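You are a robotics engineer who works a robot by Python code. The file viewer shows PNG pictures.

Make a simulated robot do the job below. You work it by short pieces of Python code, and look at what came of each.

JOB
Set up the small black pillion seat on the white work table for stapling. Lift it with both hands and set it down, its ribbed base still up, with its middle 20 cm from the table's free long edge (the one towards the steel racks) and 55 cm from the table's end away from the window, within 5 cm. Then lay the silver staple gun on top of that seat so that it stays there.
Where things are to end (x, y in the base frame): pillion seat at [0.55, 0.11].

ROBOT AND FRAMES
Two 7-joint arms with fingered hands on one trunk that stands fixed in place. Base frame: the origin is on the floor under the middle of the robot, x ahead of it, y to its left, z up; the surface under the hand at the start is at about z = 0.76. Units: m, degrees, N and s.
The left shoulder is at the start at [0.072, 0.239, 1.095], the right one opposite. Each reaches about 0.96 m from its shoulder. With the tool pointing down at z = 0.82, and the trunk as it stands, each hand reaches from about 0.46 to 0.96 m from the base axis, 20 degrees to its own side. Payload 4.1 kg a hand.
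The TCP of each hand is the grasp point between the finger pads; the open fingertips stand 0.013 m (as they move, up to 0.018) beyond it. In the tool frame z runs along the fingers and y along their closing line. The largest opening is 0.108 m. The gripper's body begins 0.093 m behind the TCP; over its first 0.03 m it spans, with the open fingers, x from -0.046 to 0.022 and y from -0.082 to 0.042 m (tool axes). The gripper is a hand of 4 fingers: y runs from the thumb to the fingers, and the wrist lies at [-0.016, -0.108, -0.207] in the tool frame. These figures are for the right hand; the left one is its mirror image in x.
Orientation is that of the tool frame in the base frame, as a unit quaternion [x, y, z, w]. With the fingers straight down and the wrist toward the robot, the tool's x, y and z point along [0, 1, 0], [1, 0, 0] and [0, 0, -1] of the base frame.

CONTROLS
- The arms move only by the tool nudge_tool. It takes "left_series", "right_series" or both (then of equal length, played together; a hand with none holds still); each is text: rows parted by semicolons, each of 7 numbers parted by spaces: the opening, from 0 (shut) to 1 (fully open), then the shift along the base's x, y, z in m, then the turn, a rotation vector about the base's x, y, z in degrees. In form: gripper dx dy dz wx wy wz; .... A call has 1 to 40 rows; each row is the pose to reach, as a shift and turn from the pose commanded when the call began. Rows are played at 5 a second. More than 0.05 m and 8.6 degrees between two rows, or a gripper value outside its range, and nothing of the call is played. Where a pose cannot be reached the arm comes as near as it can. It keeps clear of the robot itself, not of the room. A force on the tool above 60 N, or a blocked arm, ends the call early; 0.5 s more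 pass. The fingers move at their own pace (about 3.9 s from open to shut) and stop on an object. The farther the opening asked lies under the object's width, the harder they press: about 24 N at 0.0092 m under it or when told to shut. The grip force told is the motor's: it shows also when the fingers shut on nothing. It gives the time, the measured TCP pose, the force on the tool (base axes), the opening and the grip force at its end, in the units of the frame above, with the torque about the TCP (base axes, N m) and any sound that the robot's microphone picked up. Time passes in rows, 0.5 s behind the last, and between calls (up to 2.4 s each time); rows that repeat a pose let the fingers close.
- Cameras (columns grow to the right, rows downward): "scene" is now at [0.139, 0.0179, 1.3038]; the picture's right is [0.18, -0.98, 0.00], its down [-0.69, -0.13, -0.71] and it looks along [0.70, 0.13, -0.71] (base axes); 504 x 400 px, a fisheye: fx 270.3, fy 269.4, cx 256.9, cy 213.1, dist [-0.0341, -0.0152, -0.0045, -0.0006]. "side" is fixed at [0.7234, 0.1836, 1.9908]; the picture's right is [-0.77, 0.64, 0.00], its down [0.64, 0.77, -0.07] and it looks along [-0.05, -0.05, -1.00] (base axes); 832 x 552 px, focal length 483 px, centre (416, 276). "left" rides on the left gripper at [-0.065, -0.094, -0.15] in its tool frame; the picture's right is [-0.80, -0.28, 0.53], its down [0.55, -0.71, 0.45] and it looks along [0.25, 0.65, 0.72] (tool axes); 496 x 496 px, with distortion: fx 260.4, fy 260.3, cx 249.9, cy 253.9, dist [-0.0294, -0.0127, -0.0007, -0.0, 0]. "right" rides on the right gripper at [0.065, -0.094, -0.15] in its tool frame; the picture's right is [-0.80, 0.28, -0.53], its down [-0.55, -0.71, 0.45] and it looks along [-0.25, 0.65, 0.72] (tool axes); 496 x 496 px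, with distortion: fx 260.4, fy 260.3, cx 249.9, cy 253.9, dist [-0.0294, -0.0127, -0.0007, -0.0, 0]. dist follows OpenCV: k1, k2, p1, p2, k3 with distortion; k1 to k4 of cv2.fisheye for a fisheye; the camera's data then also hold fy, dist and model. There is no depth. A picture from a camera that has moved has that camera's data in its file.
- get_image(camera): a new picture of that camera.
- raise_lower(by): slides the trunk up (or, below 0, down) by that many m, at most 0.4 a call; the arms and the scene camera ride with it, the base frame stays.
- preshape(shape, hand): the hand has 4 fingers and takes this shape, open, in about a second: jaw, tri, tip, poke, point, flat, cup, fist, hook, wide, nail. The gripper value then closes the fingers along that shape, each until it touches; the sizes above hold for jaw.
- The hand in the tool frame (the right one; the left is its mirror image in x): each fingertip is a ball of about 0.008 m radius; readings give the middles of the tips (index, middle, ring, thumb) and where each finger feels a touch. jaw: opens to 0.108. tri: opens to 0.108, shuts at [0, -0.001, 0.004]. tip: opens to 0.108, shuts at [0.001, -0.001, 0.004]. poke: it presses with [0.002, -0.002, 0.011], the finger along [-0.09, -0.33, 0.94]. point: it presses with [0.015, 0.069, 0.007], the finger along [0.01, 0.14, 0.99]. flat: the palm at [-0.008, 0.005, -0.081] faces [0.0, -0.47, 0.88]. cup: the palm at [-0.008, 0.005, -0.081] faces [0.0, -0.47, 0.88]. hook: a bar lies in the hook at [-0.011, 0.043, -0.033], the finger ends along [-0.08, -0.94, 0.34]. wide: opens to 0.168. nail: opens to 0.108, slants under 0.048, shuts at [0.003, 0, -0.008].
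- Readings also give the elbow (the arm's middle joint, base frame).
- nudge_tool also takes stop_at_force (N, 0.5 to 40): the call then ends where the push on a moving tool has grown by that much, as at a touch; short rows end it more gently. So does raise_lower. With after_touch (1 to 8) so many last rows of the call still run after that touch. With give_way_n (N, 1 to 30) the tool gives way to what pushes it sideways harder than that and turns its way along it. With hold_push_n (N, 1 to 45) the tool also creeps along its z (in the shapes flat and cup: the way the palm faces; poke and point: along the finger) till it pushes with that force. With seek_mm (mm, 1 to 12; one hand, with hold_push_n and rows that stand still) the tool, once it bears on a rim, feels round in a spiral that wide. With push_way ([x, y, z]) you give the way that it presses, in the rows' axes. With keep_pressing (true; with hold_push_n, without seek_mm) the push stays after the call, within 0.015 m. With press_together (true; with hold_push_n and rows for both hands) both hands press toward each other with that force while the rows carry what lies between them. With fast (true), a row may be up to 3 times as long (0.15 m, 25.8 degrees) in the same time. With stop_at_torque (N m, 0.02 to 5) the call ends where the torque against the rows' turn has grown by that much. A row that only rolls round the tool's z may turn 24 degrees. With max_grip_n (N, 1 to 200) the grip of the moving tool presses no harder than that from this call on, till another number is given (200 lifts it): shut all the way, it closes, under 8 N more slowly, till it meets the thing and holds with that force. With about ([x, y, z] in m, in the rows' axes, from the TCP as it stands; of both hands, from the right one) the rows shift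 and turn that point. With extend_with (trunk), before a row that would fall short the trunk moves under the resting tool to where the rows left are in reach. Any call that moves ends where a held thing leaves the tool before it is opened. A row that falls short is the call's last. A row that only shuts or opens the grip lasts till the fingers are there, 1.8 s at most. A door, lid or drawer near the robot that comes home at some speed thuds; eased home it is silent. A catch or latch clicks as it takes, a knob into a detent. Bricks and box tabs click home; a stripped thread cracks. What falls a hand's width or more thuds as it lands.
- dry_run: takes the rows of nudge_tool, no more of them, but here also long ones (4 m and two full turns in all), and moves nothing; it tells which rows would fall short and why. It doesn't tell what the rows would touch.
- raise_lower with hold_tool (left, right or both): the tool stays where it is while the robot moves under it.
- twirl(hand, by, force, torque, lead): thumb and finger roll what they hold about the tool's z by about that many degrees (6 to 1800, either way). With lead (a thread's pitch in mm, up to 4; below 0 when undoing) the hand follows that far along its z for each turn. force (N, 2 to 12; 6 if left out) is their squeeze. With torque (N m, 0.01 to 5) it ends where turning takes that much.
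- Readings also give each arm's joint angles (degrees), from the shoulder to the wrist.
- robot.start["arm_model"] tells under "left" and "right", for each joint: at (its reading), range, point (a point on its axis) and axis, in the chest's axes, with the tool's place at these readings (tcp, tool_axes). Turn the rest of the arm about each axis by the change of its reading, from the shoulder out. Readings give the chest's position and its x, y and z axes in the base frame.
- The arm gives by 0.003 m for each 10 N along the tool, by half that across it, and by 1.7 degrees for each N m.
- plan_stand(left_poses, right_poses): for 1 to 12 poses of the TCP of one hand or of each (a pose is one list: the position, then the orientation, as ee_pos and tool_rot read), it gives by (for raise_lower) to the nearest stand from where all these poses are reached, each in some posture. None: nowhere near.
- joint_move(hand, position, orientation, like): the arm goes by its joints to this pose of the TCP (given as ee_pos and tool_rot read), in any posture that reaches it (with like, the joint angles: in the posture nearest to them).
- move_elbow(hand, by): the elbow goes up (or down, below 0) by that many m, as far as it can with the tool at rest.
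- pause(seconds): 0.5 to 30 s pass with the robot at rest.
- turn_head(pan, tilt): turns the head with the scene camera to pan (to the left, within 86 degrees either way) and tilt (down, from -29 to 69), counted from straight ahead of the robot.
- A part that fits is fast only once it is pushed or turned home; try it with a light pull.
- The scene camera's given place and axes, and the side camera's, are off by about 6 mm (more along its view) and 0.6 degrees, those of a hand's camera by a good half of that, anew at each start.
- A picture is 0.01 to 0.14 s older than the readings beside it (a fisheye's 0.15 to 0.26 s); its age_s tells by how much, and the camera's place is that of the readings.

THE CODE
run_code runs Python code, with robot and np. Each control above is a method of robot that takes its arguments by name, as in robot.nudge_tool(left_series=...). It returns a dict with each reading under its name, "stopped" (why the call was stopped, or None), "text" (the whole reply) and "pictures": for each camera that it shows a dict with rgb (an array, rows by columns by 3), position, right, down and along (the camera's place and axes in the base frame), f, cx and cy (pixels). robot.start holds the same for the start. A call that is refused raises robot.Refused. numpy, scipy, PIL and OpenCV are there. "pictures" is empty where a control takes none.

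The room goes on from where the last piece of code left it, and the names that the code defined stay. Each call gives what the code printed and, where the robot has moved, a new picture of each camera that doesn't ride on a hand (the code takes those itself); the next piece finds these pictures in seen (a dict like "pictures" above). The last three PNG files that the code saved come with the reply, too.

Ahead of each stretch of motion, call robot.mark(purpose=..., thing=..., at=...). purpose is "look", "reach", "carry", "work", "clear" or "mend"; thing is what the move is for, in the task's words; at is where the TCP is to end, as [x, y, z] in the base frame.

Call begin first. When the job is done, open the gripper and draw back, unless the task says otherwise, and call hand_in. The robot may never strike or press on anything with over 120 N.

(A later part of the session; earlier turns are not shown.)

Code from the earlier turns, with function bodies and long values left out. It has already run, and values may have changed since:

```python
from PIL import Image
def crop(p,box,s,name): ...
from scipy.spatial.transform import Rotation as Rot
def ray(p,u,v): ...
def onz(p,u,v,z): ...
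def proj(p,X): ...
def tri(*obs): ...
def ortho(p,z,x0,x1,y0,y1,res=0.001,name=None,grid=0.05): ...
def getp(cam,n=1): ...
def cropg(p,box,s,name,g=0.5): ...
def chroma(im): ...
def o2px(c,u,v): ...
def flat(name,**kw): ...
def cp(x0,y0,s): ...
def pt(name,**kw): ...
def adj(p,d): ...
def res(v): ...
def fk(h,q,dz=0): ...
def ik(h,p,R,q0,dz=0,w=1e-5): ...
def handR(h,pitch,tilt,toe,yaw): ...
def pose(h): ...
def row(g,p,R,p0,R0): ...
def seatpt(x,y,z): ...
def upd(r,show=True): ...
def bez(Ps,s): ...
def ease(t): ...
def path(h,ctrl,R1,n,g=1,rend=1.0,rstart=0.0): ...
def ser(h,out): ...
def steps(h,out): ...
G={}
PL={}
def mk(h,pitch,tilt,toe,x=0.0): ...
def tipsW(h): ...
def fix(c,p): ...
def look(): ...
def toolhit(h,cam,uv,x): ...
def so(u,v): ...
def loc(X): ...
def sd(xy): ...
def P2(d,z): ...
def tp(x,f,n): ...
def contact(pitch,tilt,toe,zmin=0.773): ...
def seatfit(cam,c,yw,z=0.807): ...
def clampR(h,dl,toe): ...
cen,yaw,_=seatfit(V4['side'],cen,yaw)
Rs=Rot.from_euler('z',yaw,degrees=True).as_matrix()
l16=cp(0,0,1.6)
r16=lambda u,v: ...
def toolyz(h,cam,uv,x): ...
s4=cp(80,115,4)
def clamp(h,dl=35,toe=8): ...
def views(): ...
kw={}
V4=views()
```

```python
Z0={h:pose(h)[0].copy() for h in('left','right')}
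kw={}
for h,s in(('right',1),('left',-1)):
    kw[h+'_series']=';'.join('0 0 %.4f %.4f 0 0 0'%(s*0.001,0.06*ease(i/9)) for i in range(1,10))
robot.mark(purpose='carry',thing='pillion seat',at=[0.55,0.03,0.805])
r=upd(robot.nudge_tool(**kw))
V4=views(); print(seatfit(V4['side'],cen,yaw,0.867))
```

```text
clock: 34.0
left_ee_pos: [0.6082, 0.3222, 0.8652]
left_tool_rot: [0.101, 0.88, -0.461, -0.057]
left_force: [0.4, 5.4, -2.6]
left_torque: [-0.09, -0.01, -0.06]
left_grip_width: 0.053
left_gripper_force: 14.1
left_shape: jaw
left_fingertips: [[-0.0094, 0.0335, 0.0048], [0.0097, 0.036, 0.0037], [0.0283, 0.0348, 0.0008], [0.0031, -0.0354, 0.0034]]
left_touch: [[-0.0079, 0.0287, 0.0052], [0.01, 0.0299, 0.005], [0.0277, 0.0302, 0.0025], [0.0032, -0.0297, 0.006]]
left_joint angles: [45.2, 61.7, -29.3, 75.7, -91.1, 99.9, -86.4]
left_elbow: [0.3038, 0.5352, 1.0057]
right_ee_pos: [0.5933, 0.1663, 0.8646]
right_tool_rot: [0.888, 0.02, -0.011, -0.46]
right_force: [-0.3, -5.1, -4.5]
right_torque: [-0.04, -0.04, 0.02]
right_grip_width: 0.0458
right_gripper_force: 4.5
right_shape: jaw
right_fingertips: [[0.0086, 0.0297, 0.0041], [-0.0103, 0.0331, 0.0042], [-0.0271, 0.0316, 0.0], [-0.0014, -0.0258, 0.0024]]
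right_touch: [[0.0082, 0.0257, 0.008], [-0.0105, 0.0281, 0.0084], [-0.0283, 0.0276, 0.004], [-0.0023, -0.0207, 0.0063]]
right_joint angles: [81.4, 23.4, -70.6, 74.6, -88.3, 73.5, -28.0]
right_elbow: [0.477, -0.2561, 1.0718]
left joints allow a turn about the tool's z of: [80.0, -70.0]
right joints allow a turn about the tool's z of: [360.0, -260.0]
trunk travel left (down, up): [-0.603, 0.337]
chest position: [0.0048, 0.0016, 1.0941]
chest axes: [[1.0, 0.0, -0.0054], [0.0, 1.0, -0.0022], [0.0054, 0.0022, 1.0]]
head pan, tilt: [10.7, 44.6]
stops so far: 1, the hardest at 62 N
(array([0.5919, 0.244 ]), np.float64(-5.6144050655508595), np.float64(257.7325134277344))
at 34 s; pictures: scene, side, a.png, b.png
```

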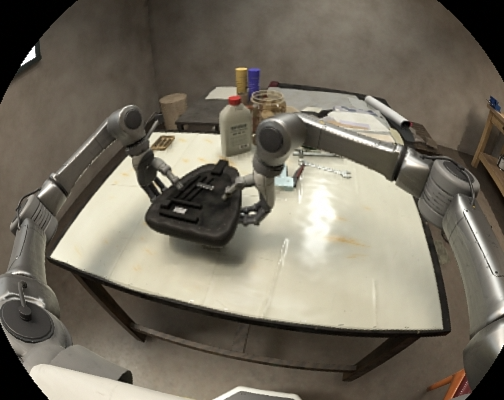

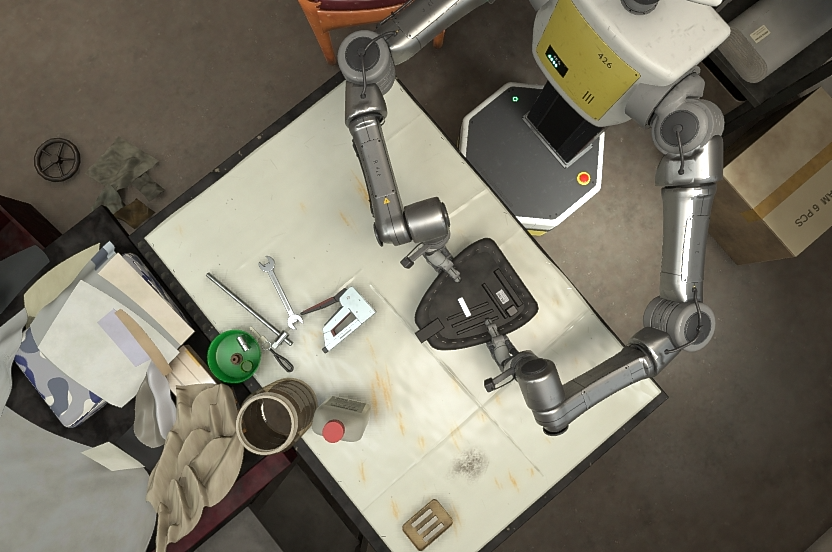

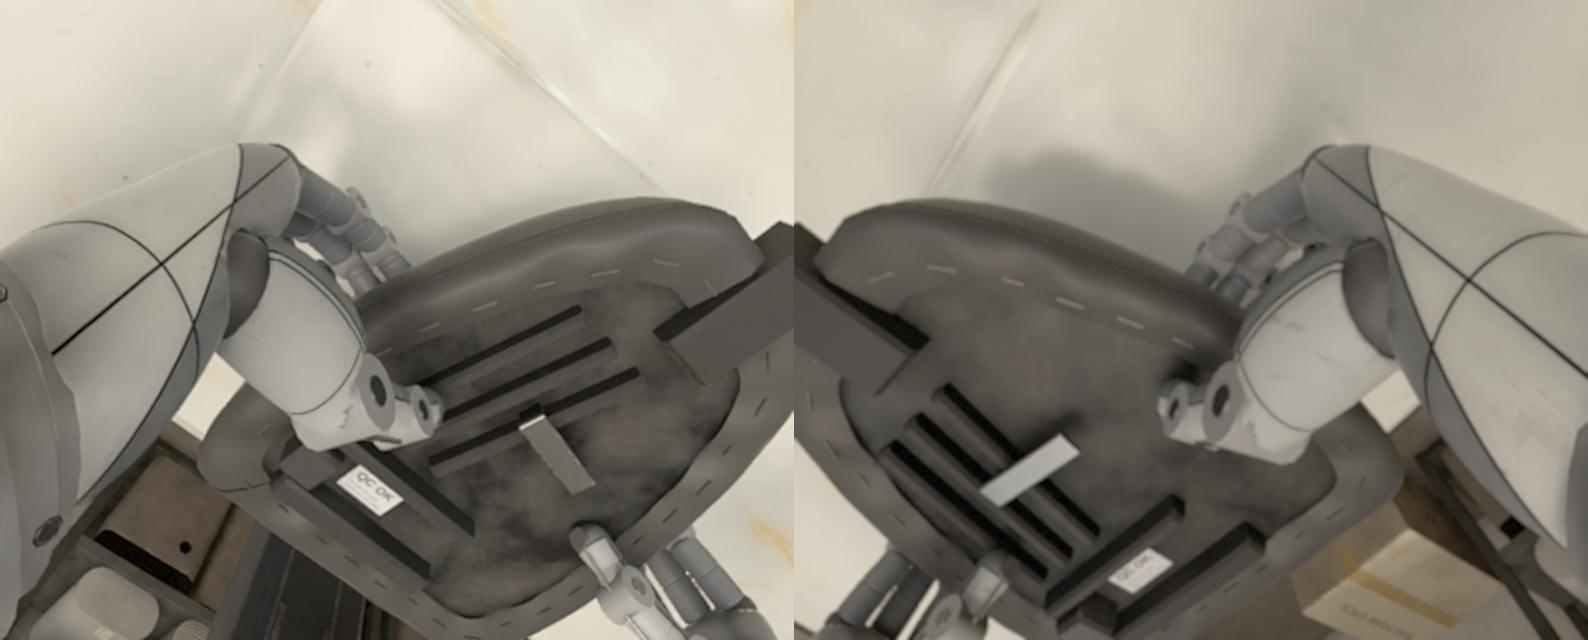

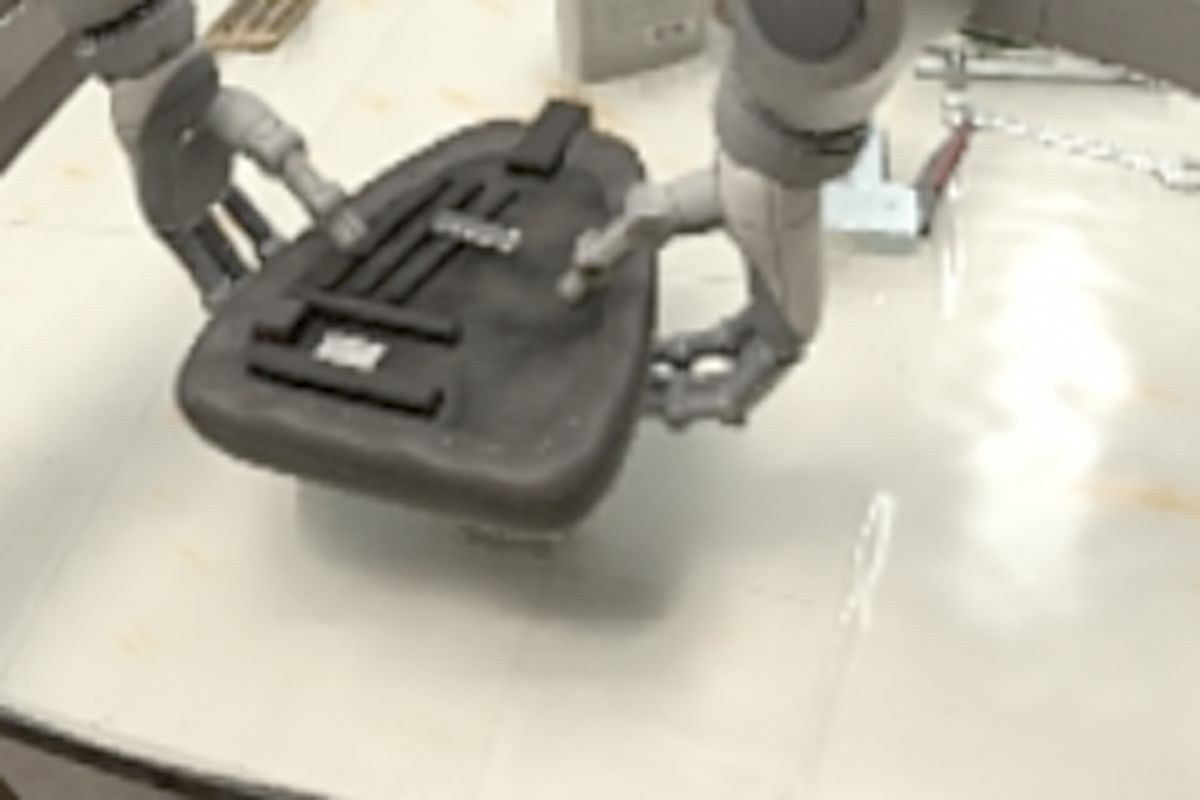

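```python
sh=np.array([-0.048,-0.132,0]); N=15
rows=[sh*ease(i/N)+[0,0,-0.025*ease(max(0,(i/N-0.55)/0.45))] for i in range(1,N+1)]
z=';'.join('0 %.4f %.4f %.4f 0 0 0'%tuple(r_) for r_ in rows)
robot.mark(purpose='carry',thing='pillion seat',at=(Z0['right']+sh).round(3).tolist())
r=upd(robot.nudge_tool(left_series=z,right_series=z))
ok=(not r['stopped']) and r['left_grip_width']>0.045 and r['right_grip_width']>0.038 and r['left_force'][2]+r['right_force'][2]<-3.5
print(ok)
if ok:
    z=';'.join('0 0 0 %.4f 0 0 0'%d for d in(-.004,-.011,-.019,-.026,-.031,-.034,-.0355))
    r=upd(robot.nudge_tool(left_series=z,right_series=z))
V5=views(); print(seatfit(V5['side'],cen+sh[:2],yaw))
for h in('right','left'): print(h,tipsW(h))
```

```text
clock: 37.5
left_ee_pos: [0.5606, 0.1907, 0.8396]
left_tool_rot: [0.101, 0.88, -0.461, -0.056]
left_force: [-0.4, 6.0, -1.8]
left_torque: [-0.14, -0.07, -0.06]
left_grip_width: 0.0531
left_gripper_force: 14.2
left_shape: jaw
left_fingertips: [[-0.0094, 0.0335, 0.0048], [0.0097, 0.036, 0.0037], [0.0276, 0.0367, 0.0006], [0.0031, -0.0354, 0.0034]]
left_touch: [[-0.0095, 0.0288, 0.0056], [0.0106, 0.0301, 0.0043], [0.0272, 0.0296, 0.0021], [0.0033, -0.0302, 0.0065]]
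left_joint angles: [43.6, 54.7, -32.3, 93.8, -94.4, 96.2, -65.3]
left_elbow: [0.3207, 0.507, 0.9675]
right_ee_pos: [0.5441, 0.0338, 0.8394]
right_tool_rot: [0.888, 0.02, -0.012, -0.459]
right_force: [-1.0, -6.3, -4.3]
right_torque: [-0.1, -0.04, 0.0]
right_grip_width: 0.045
right_gripper_force: 5.1
right_shape: jaw
right_fingertips: [[0.0086, 0.0297, 0.0041], [-0.0086, 0.0326, 0.0044], [-0.0271, 0.0316, 0.0], [-0.0018, -0.0271, 0.003]]
right_touch: [[0.0078, 0.0264, 0.0072], [-0.0093, 0.0279, 0.0082], [-0.0285, 0.0264, 0.0043], [-0.0016, -0.0205, 0.007]]
right_joint angles: [73.0, 42.5, -70.4, 97.1, -90.0, 71.5, -26.0]
right_elbow: [0.4368, -0.3946, 1.06]
left joints allow a turn about the tool's z of: [90.0, -320.0]
right joints allow a turn about the tool's z of: [360.0, -240.0]
trunk travel left (down, up): [-0.603, 0.337]
chest position: [0.0057, 0.0007, 1.0951]
chest axes: [[1.0, 0.0, -0.0051], [0.0, 1.0, -0.001], [0.0051, 0.001, 1.0]]
head pan, tilt: [10.7, 44.6]
stops so far: 1, the hardest at 62 N
True
clock: 39.4
left_ee_pos: [0.5591, 0.1914, 0.8066]
left_tool_rot: [0.099, 0.88, -0.462, -0.054]
left_force: [0.9, 7.4, 4.6]
left_torque: [-0.21, 0.06, 0.02]
left_grip_width: 0.0533
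left_gripper_force: 13.8
left_shape: jaw
left_fingertips: [[-0.0091, 0.0341, 0.0039], [0.0098, 0.035, 0.0039], [0.0268, 0.0346, -0.0004], [0.0031, -0.0354, 0.0034]]
left_touch: [[-0.0078, 0.0297, 0.0057], [0.0102, 0.0302, 0.0046], [0.0278, 0.0284, 0.0009], [0.0025, -0.0315, 0.0053]]
left_joint angles: [41.2, 53.7, -33.6, 92.5, -96.4, 93.2, -67.4]
left_elbow: [0.3143, 0.5081, 0.9519]
right_ee_pos: [0.5457, 0.0334, 0.8053]
right_tool_rot: [0.888, 0.02, -0.012, -0.46]
right_force: [-0.4, -6.3, 2.0]
right_torque: [-0.06, 0.05, -0.02]
right_grip_width: 0.0432
right_gripper_force: 4.6
right_shape: jaw
right_fingertips: [[0.0076, 0.029, 0.0039], [-0.0098, 0.031, 0.0043], [-0.0276, 0.0293, -0.0001], [-0.0019, -0.0282, 0.0032]]
right_touch: [[0.009, 0.0242, 0.0077], [-0.0103, 0.0259, 0.0075], [-0.0269, 0.0245, 0.0037], [-0.002, -0.0229, 0.007]]
right_joint angles: [70.3, 41.4, -71.9, 95.6, -92.4, 69.1, -27.3]
right_elbow: [0.4368, -0.393, 1.036]
left joints allow a turn about the tool's z of: [90.0, -320.0]
right joints allow a turn about the tool's z of: [360.0, -240.0]
trunk travel left (down, up): [-0.603, 0.337]
chest position: [0.0036, 0.0006, 1.0958]
chest axes: [[1.0, 0.0, -0.0041], [0.0, 1.0, -0.0008], [0.0041, 0.0008, 1.0]]
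head pan, tilt: [10.7, 44.6]
stops so far: 1, the hardest at 62 N
(array([0.543, 0.112]), np.float64(-5.02559930223651), np.float64(210.94436645507812))
right [[0.5538 0.0202 0.7793]
 [0.5365 0.0186 0.7775]
 [0.5189 0.0151 0.7815]
 [0.543  0.0522 0.8265]]
left [[0.5715 0.2051 0.7763]
 [0.5532 0.2098 0.7756]
 [0.5374 0.2169 0.7784]
 [0.551  0.1698 0.8338]]
at 39 s; pictures: scene, side, a.png, b.png
```

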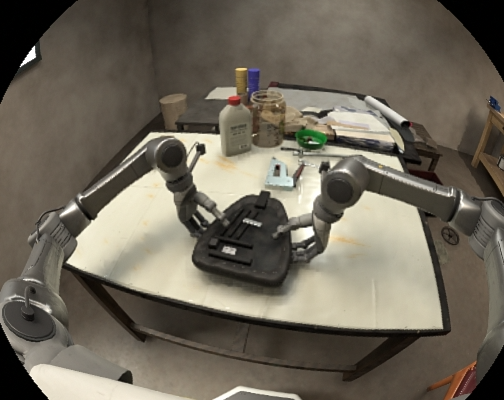

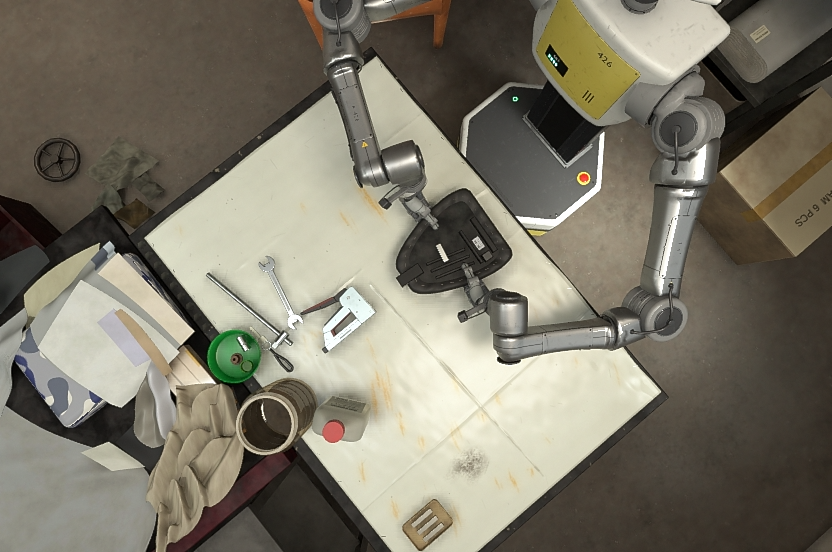

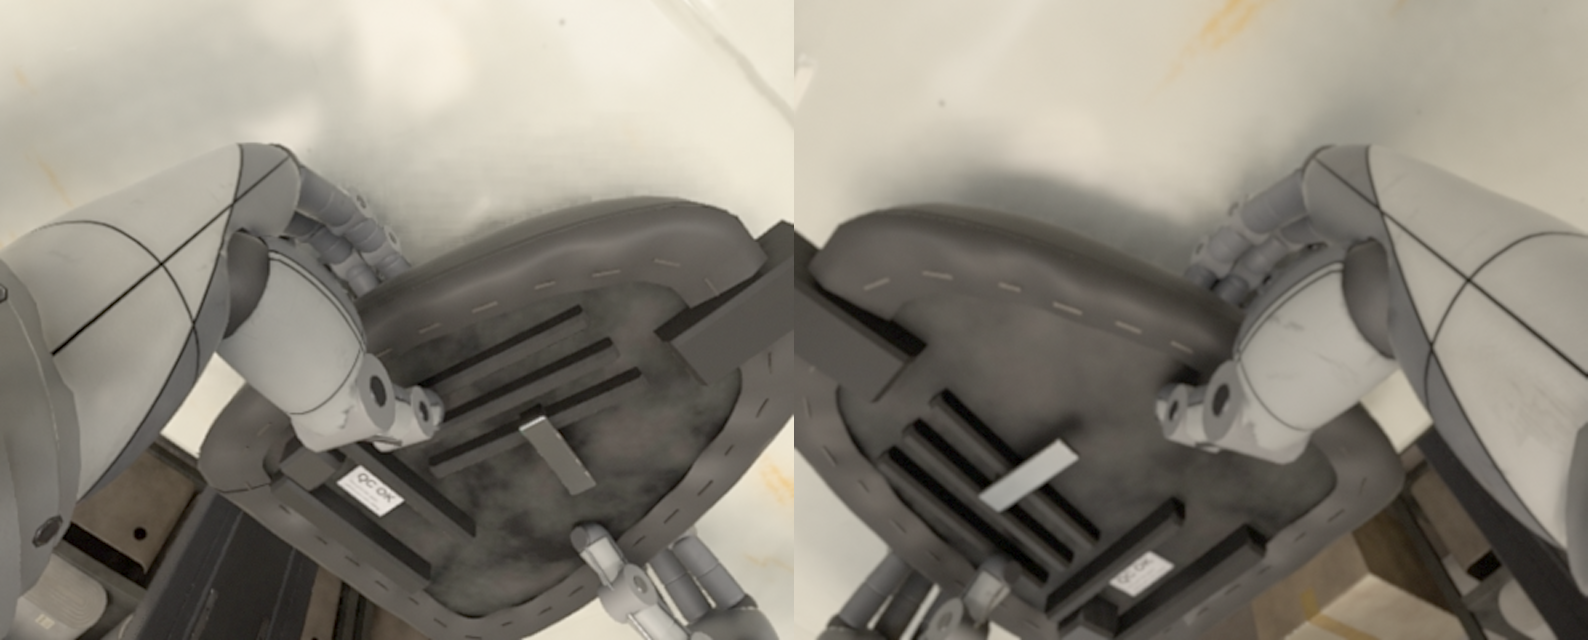

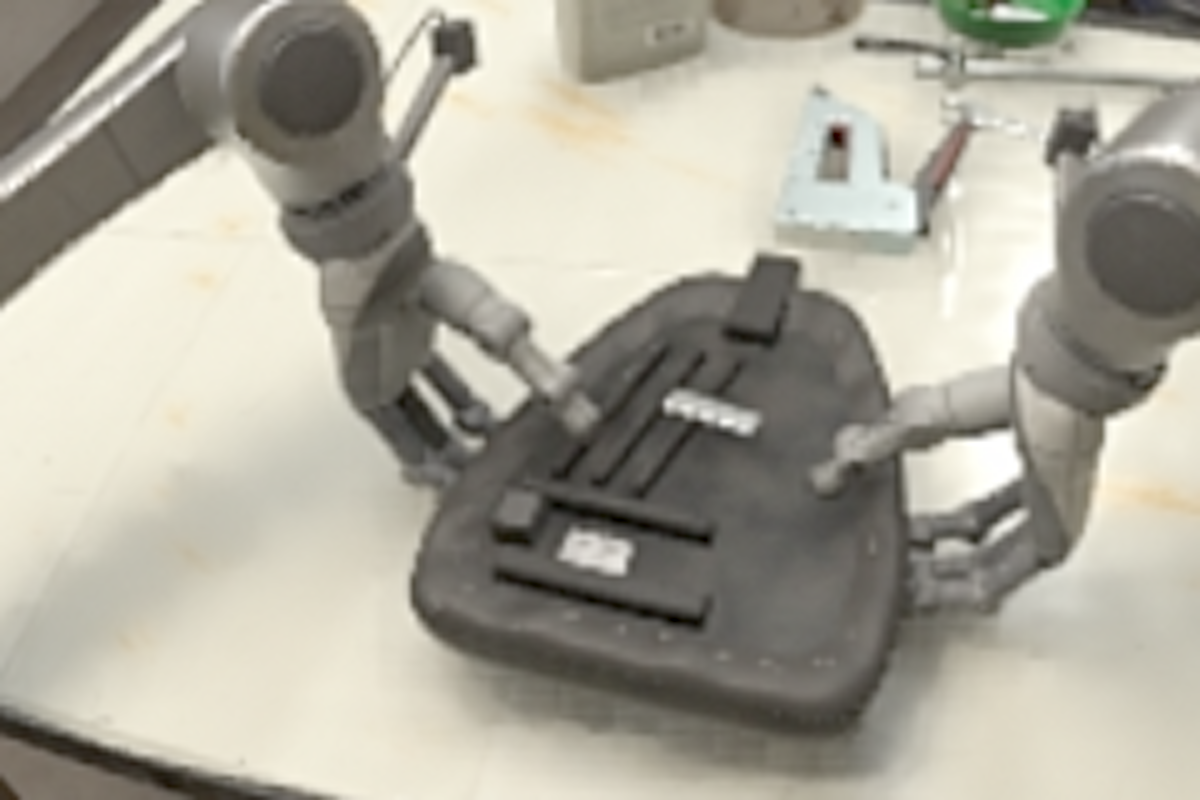

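```python
cen,yaw,_=seatfit(V5['side'],[0.543,0.112],-5); Rs=Rot.from_euler('z',yaw,degrees=True).as_matrix()
def gunR(psi,a):
    y=np.array([np.cos(np.radians(psi)),np.sin(np.radians(psi)),0]); u=np.array([-y[1],y[0],0]); u*=np.sign(u[0])
    z=np.array([0,0,-1.])*np.cos(np.radians(a))+u*np.sin(np.radians(a)); return np.c_[np.cross(y,z),y,z]
pg=np.array([0.874,0.086,0.775])
rng=np.random.default_rng(0)
for h,psi,a in[('left',-74,15),('left',-74,20),('left',-70,15),('right',74,27),('left',74,24)]:
  for dz in(0,-0.12):
    R=gunR(psi,a); sols=[]
    for j5,j6,j7 in[(-90,80,-120),(-90,80,120),(90,-80,0),(-30,60,-160)]:
        q0=np.array([70,20,-20,25,j5,j6,j7.]); q,e=ik(h,pg,R,q0,dz); sols.append((round(e,4),q.round().astype(int).tolist()))
    print(h,psi,a,dz,(pg+R@[0.016 if h=='left' else -0.016,-.108,-.207]).round(3)); [print('    ',s) for s in sols]
  print(robot.plan_stand(**{h+'_poses':[list(pg)+list(Rot.from_matrix(R).as_quat())]})['text'])
```

```text
Traceback (most recent call last):
  File "code27", line 12
    q0=np.array([70,20,-20,25,j5,j6,j7.]); q,e=ik(h,pg,R,q0,dz); sols.append((round(e,4),q.round().astype(int).tolist()))
                                       ^
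SyntaxError: invalid syntax
at 39 s; pictures: none, as the robot has not moved
```

```python
cen,yaw,_=seatfit(V5['side'],[0.543,0.112],-5); Rs=Rot.from_euler('z',yaw,degrees=True).as_matrix()
def gunR(psi,a):
    y=np.array([np.cos(np.radians(psi)),np.sin(np.radians(psi)),0]); u=np.array([-y[1],y[0],0]); u*=np.sign(u[0])
    z=np.array([0,0,-1.])*np.cos(np.radians(a))+u*np.sin(np.radians(a)); return np.c_[np.cross(y,z),y,z]
pg=np.array([0.874,0.086,0.775])
for h,psi,a in[('left',-74,15),('left',-74,20),('left',-70,15),('right',74,27),('left',74,24)]:
  for dz in(0,-0.12):
    R=gunR(psi,a); sols=[]
    for j5,j6,j7 in[(-90,80,-120),(-90,80,120),(90,-80,0),(-30,60,-160)]:
        q0=np.array([70.,20,-20,25,j5,j6,j7]); q,e=ik(h,pg,R,q0,dz); sols.append((round(float(e),4),q.round().astype(int).tolist()))
    print(h,psi,a,dz,(pg+R@[0.016 if h=='left' else -0.016,-.108,-.207]).round(3)); [print('    ',s) for s in sols]
  print(robot.plan_stand(**{h+'_poses':[pg.tolist()+Rot.from_matrix(R).as_quat().tolist()]})['text'])
```

```text
left -74 15 0 [0.808 0.179 0.979]
     (0.0096, [87, 8, -146, 7, -164, -52, -84])
     (0.0063, [83, 17, -147, 15, 25, 48, 81])
     (0.0019, [78, 14, -49, 21, 90, -56, -69])
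     (0.0096, [87, 8, -146, 7, -164, -52, -84])
left -74 15 -0.12 [0.808 0.179 0.979]
     (0.001, [97, 11, -147, 7, -164, -61, -78])
     (0.001, [84, 14, 35, 7, -164, 69, 93])
     (0.0, [79, 19, -36, 38, 75, -68, -55])
     (0.001, [97, 11, -147, 7, -164, -61, -78])
by: None
left -74 20 0 [0.791 0.174 0.975]
     (0.0, [90, 10, -145, 15, -164, -45, -88])
     (0.0, [75, 13, -27, 3, -99, 53, 84])
     (0.0, [69, 17, -40, 41, 70, -56, -58])
     (0.0, [90, 10, -145, 15, -164, -45, -88])
left -74 20 -0.12 [0.791 0.174 0.975]
     (0.0, [105, 17, -145, 30, -164, -45, -84])
     (0.0, [78, 21, -30, 21, -104, 64, 102])
     (0.0, [74, 22, -38, 50, 70, -66, -50])
     (0.0, [105, 16, -147, 30, -161, -45, -85])
by: None
left -70 15 0 [0.801 0.174 0.979]
     (0.0056, [88, 8, -147, 8, -164, -49, -80])
     (0.0024, [83, 16, -147, 15, 24, 47, 85])
     (0.0, [73, 14, -39, 30, 74, -57, -59])
     (0.0056, [88, 8, -147, 8, -164, -49, -80])
left -70 15 -0.12 [0.801 0.174 0.979]
     (0.0961, [108, 34, -131, 65, -90, 2, -172])
     (0.0, [83, 18, -30, 10, -102, 64, 102])
     (0.0, [77, 20, -37, 43, 72, -67, -48])
     (0.0961, [108, 34, -131, 65, -90, 2, -172])
by: None
right 74 27 0 [0.768 0.004 0.967]
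     (0.0648, [98, 10, -133, 42, -90, 0, -172])
     (0.0112, [77, -3, 28, 7, -164, 40, 94])
     (0.0027, [82, 0, -71, 21, 90, -36, -52])
     (0.0648, [98, 10, -133, 42, -90, 0, -172])
right 74 27 -0.12 [0.768 0.004 0.967]
     (0.0712, [108, 17, -128, 52, -90, 5, -172])
     (0.0003, [87, 1, 20, 6, -159, 51, 102])
     (0.0, [82, 6, -47, 38, 62, -53, -41])
     (0.0712, [108, 17, -128, 52, -90, 5, -172])
by: None
left 74 24 0 [0.749 0.009 0.958]
     (0.0, [82, 7, -65, 16, -144, 70, -64])
     (0.0, [75, -11, 24, 12, -58, -67, 116])
     (0.0, [71, 2, -53, 30, 15, -79, 126])
     (0.0, [86, 5, -99, 11, -110, 65, -63])
left 74 24 -0.12 [0.749 0.009 0.958]
     (0.0, [88, 16, -60, 31, -144, 84, -66])
     (0.0, [79, -14, 34, 27, -61, -78, 101])
     (0.0, [75, 7, -44, 42, 13, -93, 120])
     (0.0, [96, 16, -93, 27, -113, 76, -62])
by: None
at 39 s; pictures: scene, side
```

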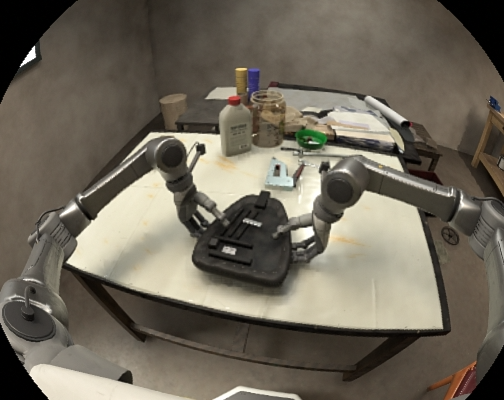

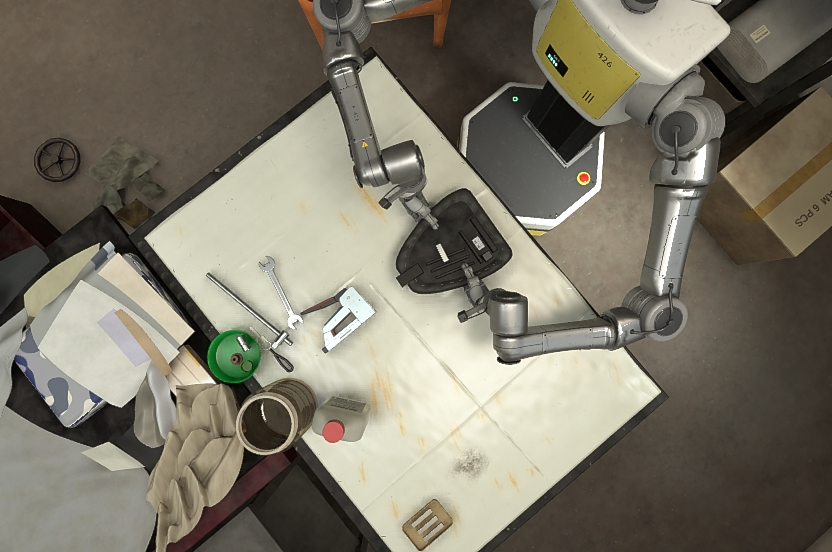

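```python
def gunR2(psi,a,b): return gunR(psi,a)@Rot.from_euler('x',-b,degrees=True).as_matrix()
TIP=lambda w:np.array([[-.009,w,.004],[.0098,w,.004],[.028,w,0],[.004,-w,.003]])
def gunpose(psi,a,b,w=0.047,th=(0.876,0.0415)):
    R=gunR2(psi,a,b); T=TIP(w)@R.T; p=np.r_[np.array(th)-T[3,:2],0.7695-T[:,2].min()]; return p,R,p+T
p0,R0=pose('left')
for psi,a,b in[(74,24,3),(74,27,3),(78,26,3),(78,29,3),(70,24,3)]:
    p,R,T=gunpose(psi,a,b)
    pl=[(.6,p0-0.06*R0[:,2],R0),(.7,np.array([0.70,0.2,0.92]),R0),(.7,p+[-0.005,0,0.05],R),(.7,p+[0,0,0.025],R),(.7,p,R),(.7,p+[0.01,0,0],R),(.7,p+[-.05,0,0.11],R),(.7,p+[-.32,0.03,0.11],R),(.7,p+[-.32,0.03,0.065],R)]
    print(psi,a,b,p,T.round(4).tolist(),(p+R@[.016,-.108,-.207]).round(3)); print('   ',robot.dry_run(left_series=ser('left',pl))['text'].split('\n')[0])
for psi,a in[(-74,17),(-74,21)]:
    R=gunR(psi,a); p=pg; Rm=gunR(170,0)
    pl=[(.6,p0-0.06*R0[:,2],R0),(.7,np.array([0.58,0.28,0.92]),Rm),(.7,np.array([0.7,0.2,0.9]),gunR(-100,20)),(.7,p+[-0.005,0,0.05],R),(.7,p+[0,0,0.025],R),(.7,p,R),(.7,p+[0.01,0,0],R),(.7,p+[-.05,0,0.11],R),(.7,p+[-.32,0.03,0.11],R),(.7,p+[-.32,0.03,0.065],R)]
    print(psi,a,robot.dry_run(left_series=ser('left',pl))['text'].split('\n')[0])
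```

```text
74 24 3 [0.8903 0.0861 0.7786] [[0.9118, 0.129, 0.7809], [0.8953, 0.1337, 0.7733], [0.8777, 0.1385, 0.7695], [0.876, 0.0415, 0.772]] [ 0.765 -0.001  0.956]
    left hand would fall short: row 4, 5, 6 (row 4: joint 5 at its end (1 is at the shoulder); short by 0.024 m and 0.0 degrees; another posture of the arm reaches the last pose; with extend_with the robot looks for a place from which the rows are in reach)
74 27 3 [0.8899 0.0862 0.78  ] [[0.9113, 0.1291, 0.7827], [0.8952, 0.1337, 0.7742], [0.8778, 0.1385, 0.7695], [0.876, 0.0415, 0.7733]] [0.756 0.001 0.952]
    left hand would fall short: row 5, 6 (row 5: joint 5 at its end (1 is at the shoulder); short by 0.024 m and 0.0 degrees; another posture of the arm reaches the last pose; with extend_with the robot looks for a place from which the rows are in reach)
78 26 3 [0.8869 0.087  0.7796] [[0.9053, 0.1313, 0.7821], [0.8887, 0.1348, 0.7739], [0.871, 0.1384, 0.7695], [0.876, 0.0415, 0.7729]] [ 0.762 -0.008  0.953]
    left hand would fall short: row 4, 5, 6, 8, 9 (row 4: joint 5 at its end (1 is at the shoulder); short by 0.024 m and 0.0 degrees; another posture of the arm reaches the last pose; with extend_with the robot looks for a place from which the rows are in reach)
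78 29 3 [0.8866 0.0871 0.7809] [[0.9048, 0.1314, 0.7839], [0.8887, 0.1348, 0.7748], [0.8712, 0.1383, 0.7695], [0.876, 0.0415, 0.7742]] [ 0.753 -0.006  0.949]
    left hand would fall short: row 5, 6, 8, 9 (row 5: joint 5 at its end (1 is at the shoulder); short by 0.025 m and 0.0 degrees; another posture of the arm reaches the last pose; with extend_with the robot looks for a place from which the rows are in reach)
70 24 3 [0.8933 0.085  0.7786] [[0.9178, 0.1262, 0.7809], [0.9016, 0.1321, 0.7733], [0.8844, 0.1382, 0.7695], [0.876, 0.0415, 0.772]] [0.762 0.006 0.956]
    left hand would fall short: row 4, 5, 6 (row 4: joint 5 at its end (1 is at the shoulder); short by 0.008 m and 0.0 degrees; another posture of the arm reaches the last pose; with extend_with the robot looks for a place from which the rows are in reach)
-74 17 left hand would fall short: row 4, 5, 6, 7, 8, 9, 10 (row 4: joint 7 at its end (1 is at the shoulder); short by 0.051 m and 77.0 degrees; another posture of the arm reaches the last pose; with extend_with the robot looks for a place from which the rows are in reach)
-74 21 left hand would fall short: row 4, 5, 6, 7, 8, 9 (row 4: joint 7 at its end (1 is at the shoulder); short by 0.048 m and 72.0 degrees; another posture of the arm reaches the last pose; with extend_with the robot looks for a place from which the rows are in reach)
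at 39 s; pictures: scene, side
```

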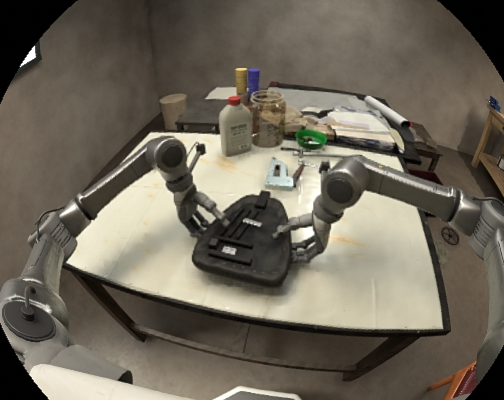

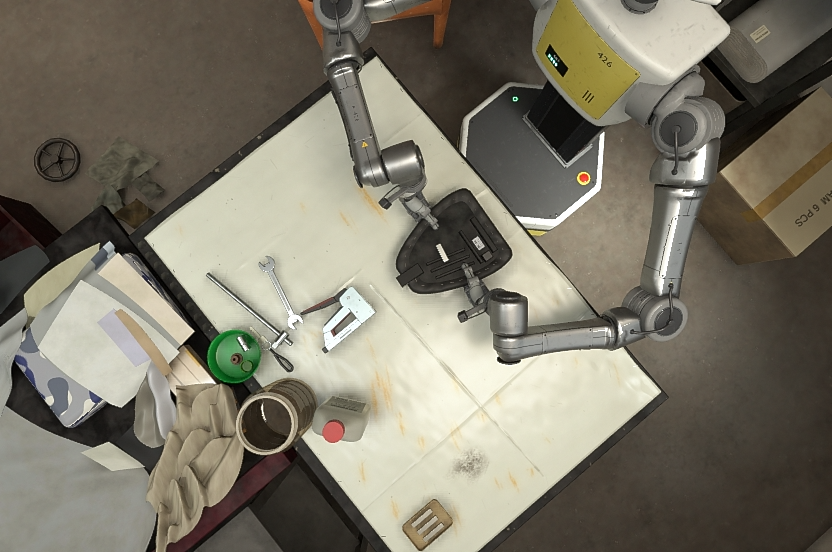

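```python
for dz in(0.10,0.16,0.22):
  for psi,a,b in[(72,24,2),(74,26,2),(78,27,2)]:
    p,R,T=gunpose(psi,a,b); p=p+[0,0,dz]
    pl=[(.6,p0-0.06*R0[:,2],R0),(.7,np.array([0.70,0.2,0.95]),R0),(.7,p+[-0.005,0,0.05],R),(.7,p+[0,0,0.025],R),(.7,p,R),(.7,p+[0.01,0,0],R),(.7,p+[-.05,0,0.11],R),(.7,p+[-.32,0.03,0.11],R),(.7,p+[-.32,0.03,0.065],R)]
    print(dz,psi,a,b,robot.dry_run(left_series=ser('left',pl))['text'].split('\n')[0][:200])
    q,e=ik('left',p,R,[85,15,-65,30,-140,80,-65]); print('    ',q.round(),round(e,4),fk('left',q,-dz)[2][3])
```

```text
0.1 72 24 2 left hand would fall short: row 6 (row 6: the arm is stretched; short by 0.008 m and 0.0 degrees; another posture of the arm reaches the last pose; with extend_with the robot looks for a place from wh
     [  90.    9.  -63.   15. -143.   75.  -71.] 0.0 [0.4663 0.1506 1.0054]
0.1 74 26 2 left hand would fall short: row 6 (row 6: the arm is stretched; short by 0.004 m and 0.0 degrees; another posture of the arm reaches the last pose; with extend_with the robot looks for a place from wh
     [  89.   11.  -65.   20. -143.   77.  -66.] 0.0 [0.4686 0.1624 1.0027]
0.1 78 27 2 left hand would fall short: row 6 (row 6: the arm is stretched; short by 0.007 m and 0.0 degrees; another posture of the arm reaches the last pose; with extend_with the robot looks for a place from wh
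     [  90.    9.  -65.   17. -144.   79.  -63.] 0.0 [0.4662 0.15   1.0038]
0.16 72 24 2 left hand would fall short: row 6 (row 6: the arm is stretched; short by 0.005 m and 0.0 degrees; another posture of the arm reaches the last pose; with extend_with the robot looks for a place from wh
     [  94.   12.  -63.   18. -141.   80.  -73.] 0.0 [0.4678 0.1594 0.9767]
0.16 74 26 2 every row is in reach
     [  93.   13.  -64.   23. -141.   81.  -68.] 0.0 [0.4697 0.1697 0.9745]
0.16 78 27 2 every row is in reach
     [  94.   12.  -64.   20. -142.   83.  -65.] 0.0 [0.4678 0.159  0.9754]
0.22 72 24 2 left hand would fall short: row 6 (row 6: the arm is stretched; short by 0.008 m and 0.0 degrees; another posture of the arm reaches the last pose; with extend_with the robot looks for a place from wh
     [  99.   12.  -61.   15. -140.   82.  -77.] 0.0 [0.4625 0.1496 0.9508]
0.22 74 26 2 every row is in reach
     [  98.   14.  -62.   20. -140.   84.  -72.] 0.0 [0.4656 0.163  0.9479]
0.22 78 27 2 left hand would fall short: row 6 (row 6: the arm is stretched; short by 0.005 m and 0.0 degrees; another posture of the arm reaches the last pose; with extend_with the robot looks for a place from wh
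     [  99.   12.  -63.   18. -141.   85.  -69.] 0.0 [0.4632 0.1517 0.949 ]
at 39 s; pictures: scene, side
```

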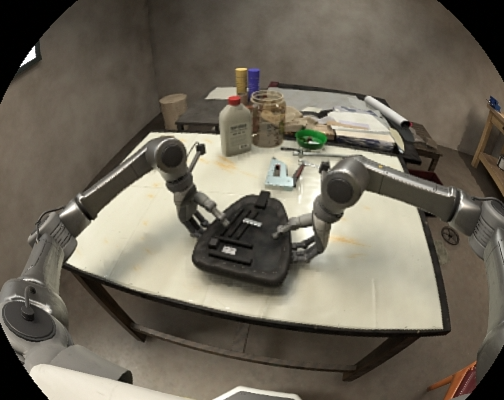

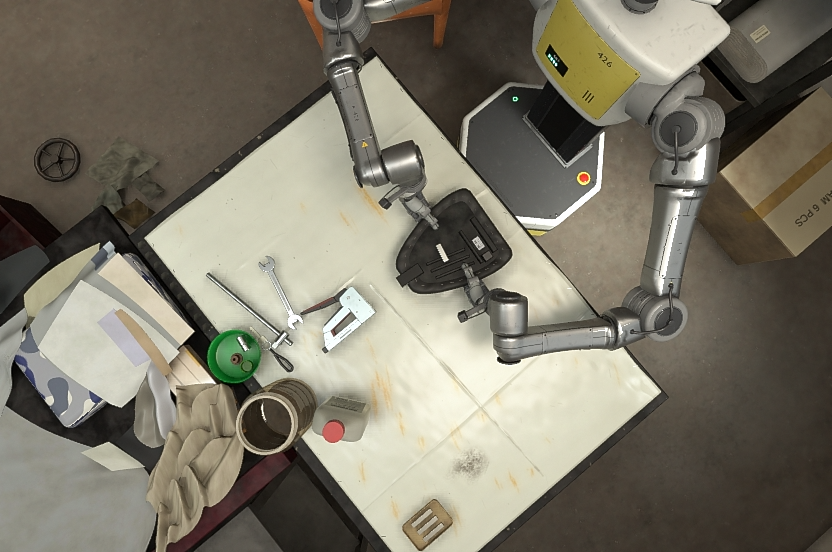

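```python
for h,g,end in(('right',0.52,np.array([0.53,-0.16,1.02])),('left',0.58,np.array([0.60,0.255,0.90]))):
    p0,R0=pose(h); zt=R0[:,2]
    if h=='right': pl=path(h,[p0-0.15*zt,end],R0,12,g=g)
    else: pl=path(h,[p0-0.075*zt,end],R0,12,g=g)
    PL[h]=[(g,p0,R0),(g,p0-0.001*zt,R0)]+pl; print(steps(h,PL[h]))
robot.mark(purpose='clear',thing='pillion seat',at=[0.53,-0.16,1.02])
r=upd(robot.nudge_tool(left_series=ser('left',PL['left']),right_series=ser('right',PL['right'])))
V5=look(); print(seatfit(V5['side'],cen,yaw))
pG,RG,T=gunpose(75,26,2,0.0475); print(pG,T)
pre=pG+[-0.003,0,0.045+0.15]
PL['left']=path('left',[np.array([0.70,0.2,0.98]),pre],RG,15,g=0.73)
print(steps('left',PL['left']),robot.dry_run(left_series=ser('left',PL['left']+[(.73,pG+[0,0,.15],RG),(.73,pG+[0.006,0,.148],RG)]))['text'])
```

```text
(np.float64(0.036), 0)
(np.float64(0.015), 0)
clock: 44.0
left_ee_pos: [0.6005, 0.2537, 0.8962]
left_tool_rot: [0.1, 0.881, -0.46, -0.056]
left_force: [-0.1, -0.4, 0.2]
left_torque: [-0.03, 0.0, 0.01]
left_grip_width: 0.0632
left_gripper_force: 0.0
left_shape: jaw
left_fingertips: [[-0.0092, 0.0389, 0.0041], [0.0092, 0.0393, 0.0038], [0.0271, 0.0393, -0.0007], [0.0043, -0.0397, 0.0029]]
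left_joint angles: [50.3, 59.9, -33.2, 82.7, -88.8, 99.6, -75.1]
left_elbow: [0.3303, 0.5214, 1.017]
right_ee_pos: [0.5295, -0.1596, 1.0187]
right_tool_rot: [0.886, 0.019, -0.011, -0.462]
right_force: [-0.3, 0.0, -0.4]
right_torque: [0.0, 0.0, 0.02]
right_grip_width: 0.0565
right_gripper_force: 0.0
right_shape: jaw
right_fingertips: [[0.0084, 0.0354, 0.0046], [-0.01, 0.0364, 0.0053], [-0.0281, 0.0371, 0.0007], [-0.0025, -0.0359, 0.0029]]
right_joint angles: [76.1, 72.7, -58.4, 104.4, -68.7, 85.3, -43.0]
right_elbow: [0.3284, -0.5333, 1.1616]
left joints allow a turn about the tool's z of: [90.0, -90.0]
right joints allow a turn about the tool's z of: [360.0, -120.0]
trunk travel left (down, up): [-0.603, 0.337]
chest position: [0.0043, -0.0007, 1.0958]
chest axes: [[1.0, 0.0, -0.0042], [0.0, 1.0, -0.0002], [0.0042, 0.0002, 1.0]]
head pan, tilt: [10.7, 44.6]
stops so far: 1, the hardest at 62 N
(array([0.543, 0.112]), np.float64(-5.016209085763026), np.float64(241.0355682373047))
[0.8898 0.0869 0.7803] [[0.9109 0.1305 0.7821]
 [0.8946 0.1349 0.7739]
 [0.877  0.1394 0.7695]
 [0.876  0.0415 0.7743]]
(np.float64(0.035), np.float64(6.2)) every row is in reach
left fingertips at the last pose, as now bent (base frame): [[0.915, 0.122, 0.931], [0.898, 0.127, 0.922], [0.882, 0.131, 0.919], [0.884, 0.049, 0.923]]
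at 44 s; pictures: scene, side
```

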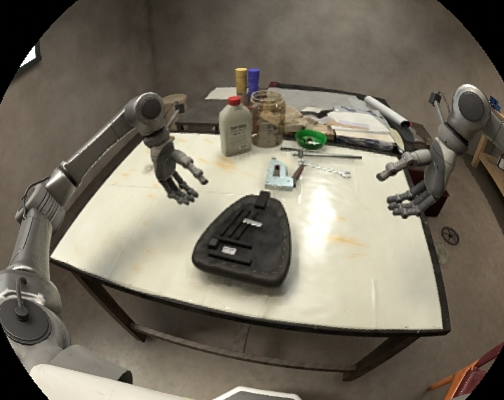

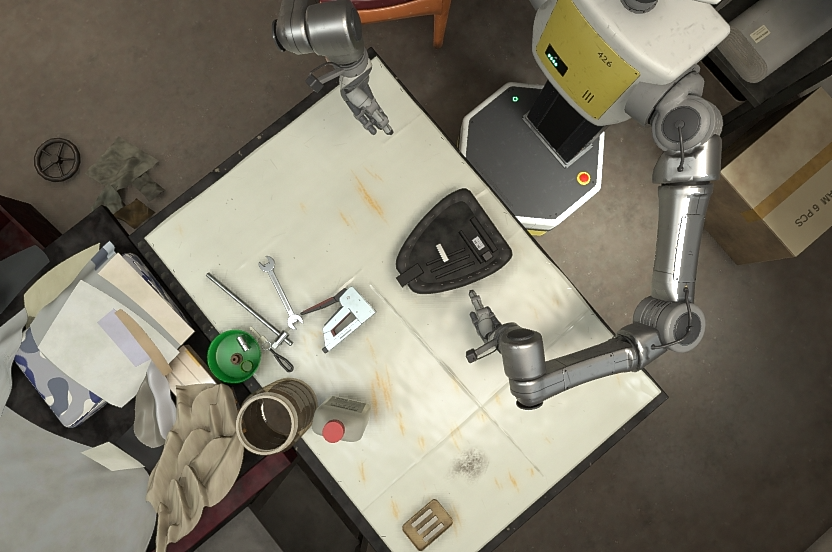

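```python
robot.mark(purpose='reach',thing='silver staple gun',at=pG.round(3).tolist())
r=upd(robot.nudge_tool(left_series=ser('left',PL['left'])),False); print(r['stopped'],r['left_ee_pos'],r['left_elbow'],r['left_joint angles'])
if not r['stopped'] and r['left_elbow'][2]-0.15>0.93:
    r=upd(robot.raise_lower(by=-0.15))
print(tipsW('left'))
V6=look()
cropg(V6['left'],(0,0,496,496),2,'a.png',1)
ortho(V6['left'],0.780,0.76,0.99,-0.04,0.17,0.00025,'c.png',0.02);
cropg(V6['scene'],(130,60,400,260),4,'b.png',.8);
```

```text
None [0.8858, 0.0896, 0.9742] [0.471, 0.1869, 1.1549] [94.8, 16.6, -62.7, 29.0, -141.3, 87.1, -67.3]
clock: 50.6
left_ee_pos: [0.8863, 0.0887, 0.8267]
left_tool_rot: [0.125, 0.967, -0.01, 0.224]
left_force: [0.0, 0.2, 1.1]
left_torque: [0.01, 0.01, 0.0]
left_grip_width: 0.0777
left_gripper_force: 0.1
left_shape: jaw
left_fingertips: [[-0.009, 0.046, 0.0039], [0.0104, 0.047, 0.0036], [0.0271, 0.0466, 0.0017], [0.0052, -0.0476, 0.0024]]
left_joint angles: [94.6, 16.2, -61.5, 28.3, -142.4, 87.0, -67.7]
left_elbow: [0.4737, 0.1884, 1.0052]
right_ee_pos: [0.5293, -0.16, 0.8687]
right_tool_rot: [0.887, 0.02, -0.012, -0.462]
right_force: [0.2, -0.4, -0.3]
right_torque: [0.03, -0.01, 0.01]
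right_grip_width: 0.0565
right_gripper_force: 0.1
right_shape: jaw
right_fingertips: [[0.0084, 0.0354, 0.0046], [-0.01, 0.0364, 0.0053], [-0.0281, 0.0371, 0.0007], [-0.0025, -0.0359, 0.0029]]
right_joint angles: [76.1, 72.8, -58.6, 104.6, -68.7, 85.0, -43.0]
right_elbow: [0.3239, -0.5352, 1.0124]
trunk travel left (down, up): [-0.453, 0.487]
chest position: [0.0045, -0.0009, 0.9474]
chest axes: [[1.0, 0.0, -0.0047], [0.0, 1.0, 0.0014], [0.0047, -0.0014, 1.0]]
head pan, tilt: [10.7, 44.6]
stops so far: 1, the hardest at 62 N
[[0.9071 0.1308 0.8288]
 [0.8904 0.1364 0.8207]
 [0.875  0.1401 0.8151]
 [0.8711 0.0436 0.8205]]
at 51 s; pictures: scene, side, a.png, c.png, b.png
```

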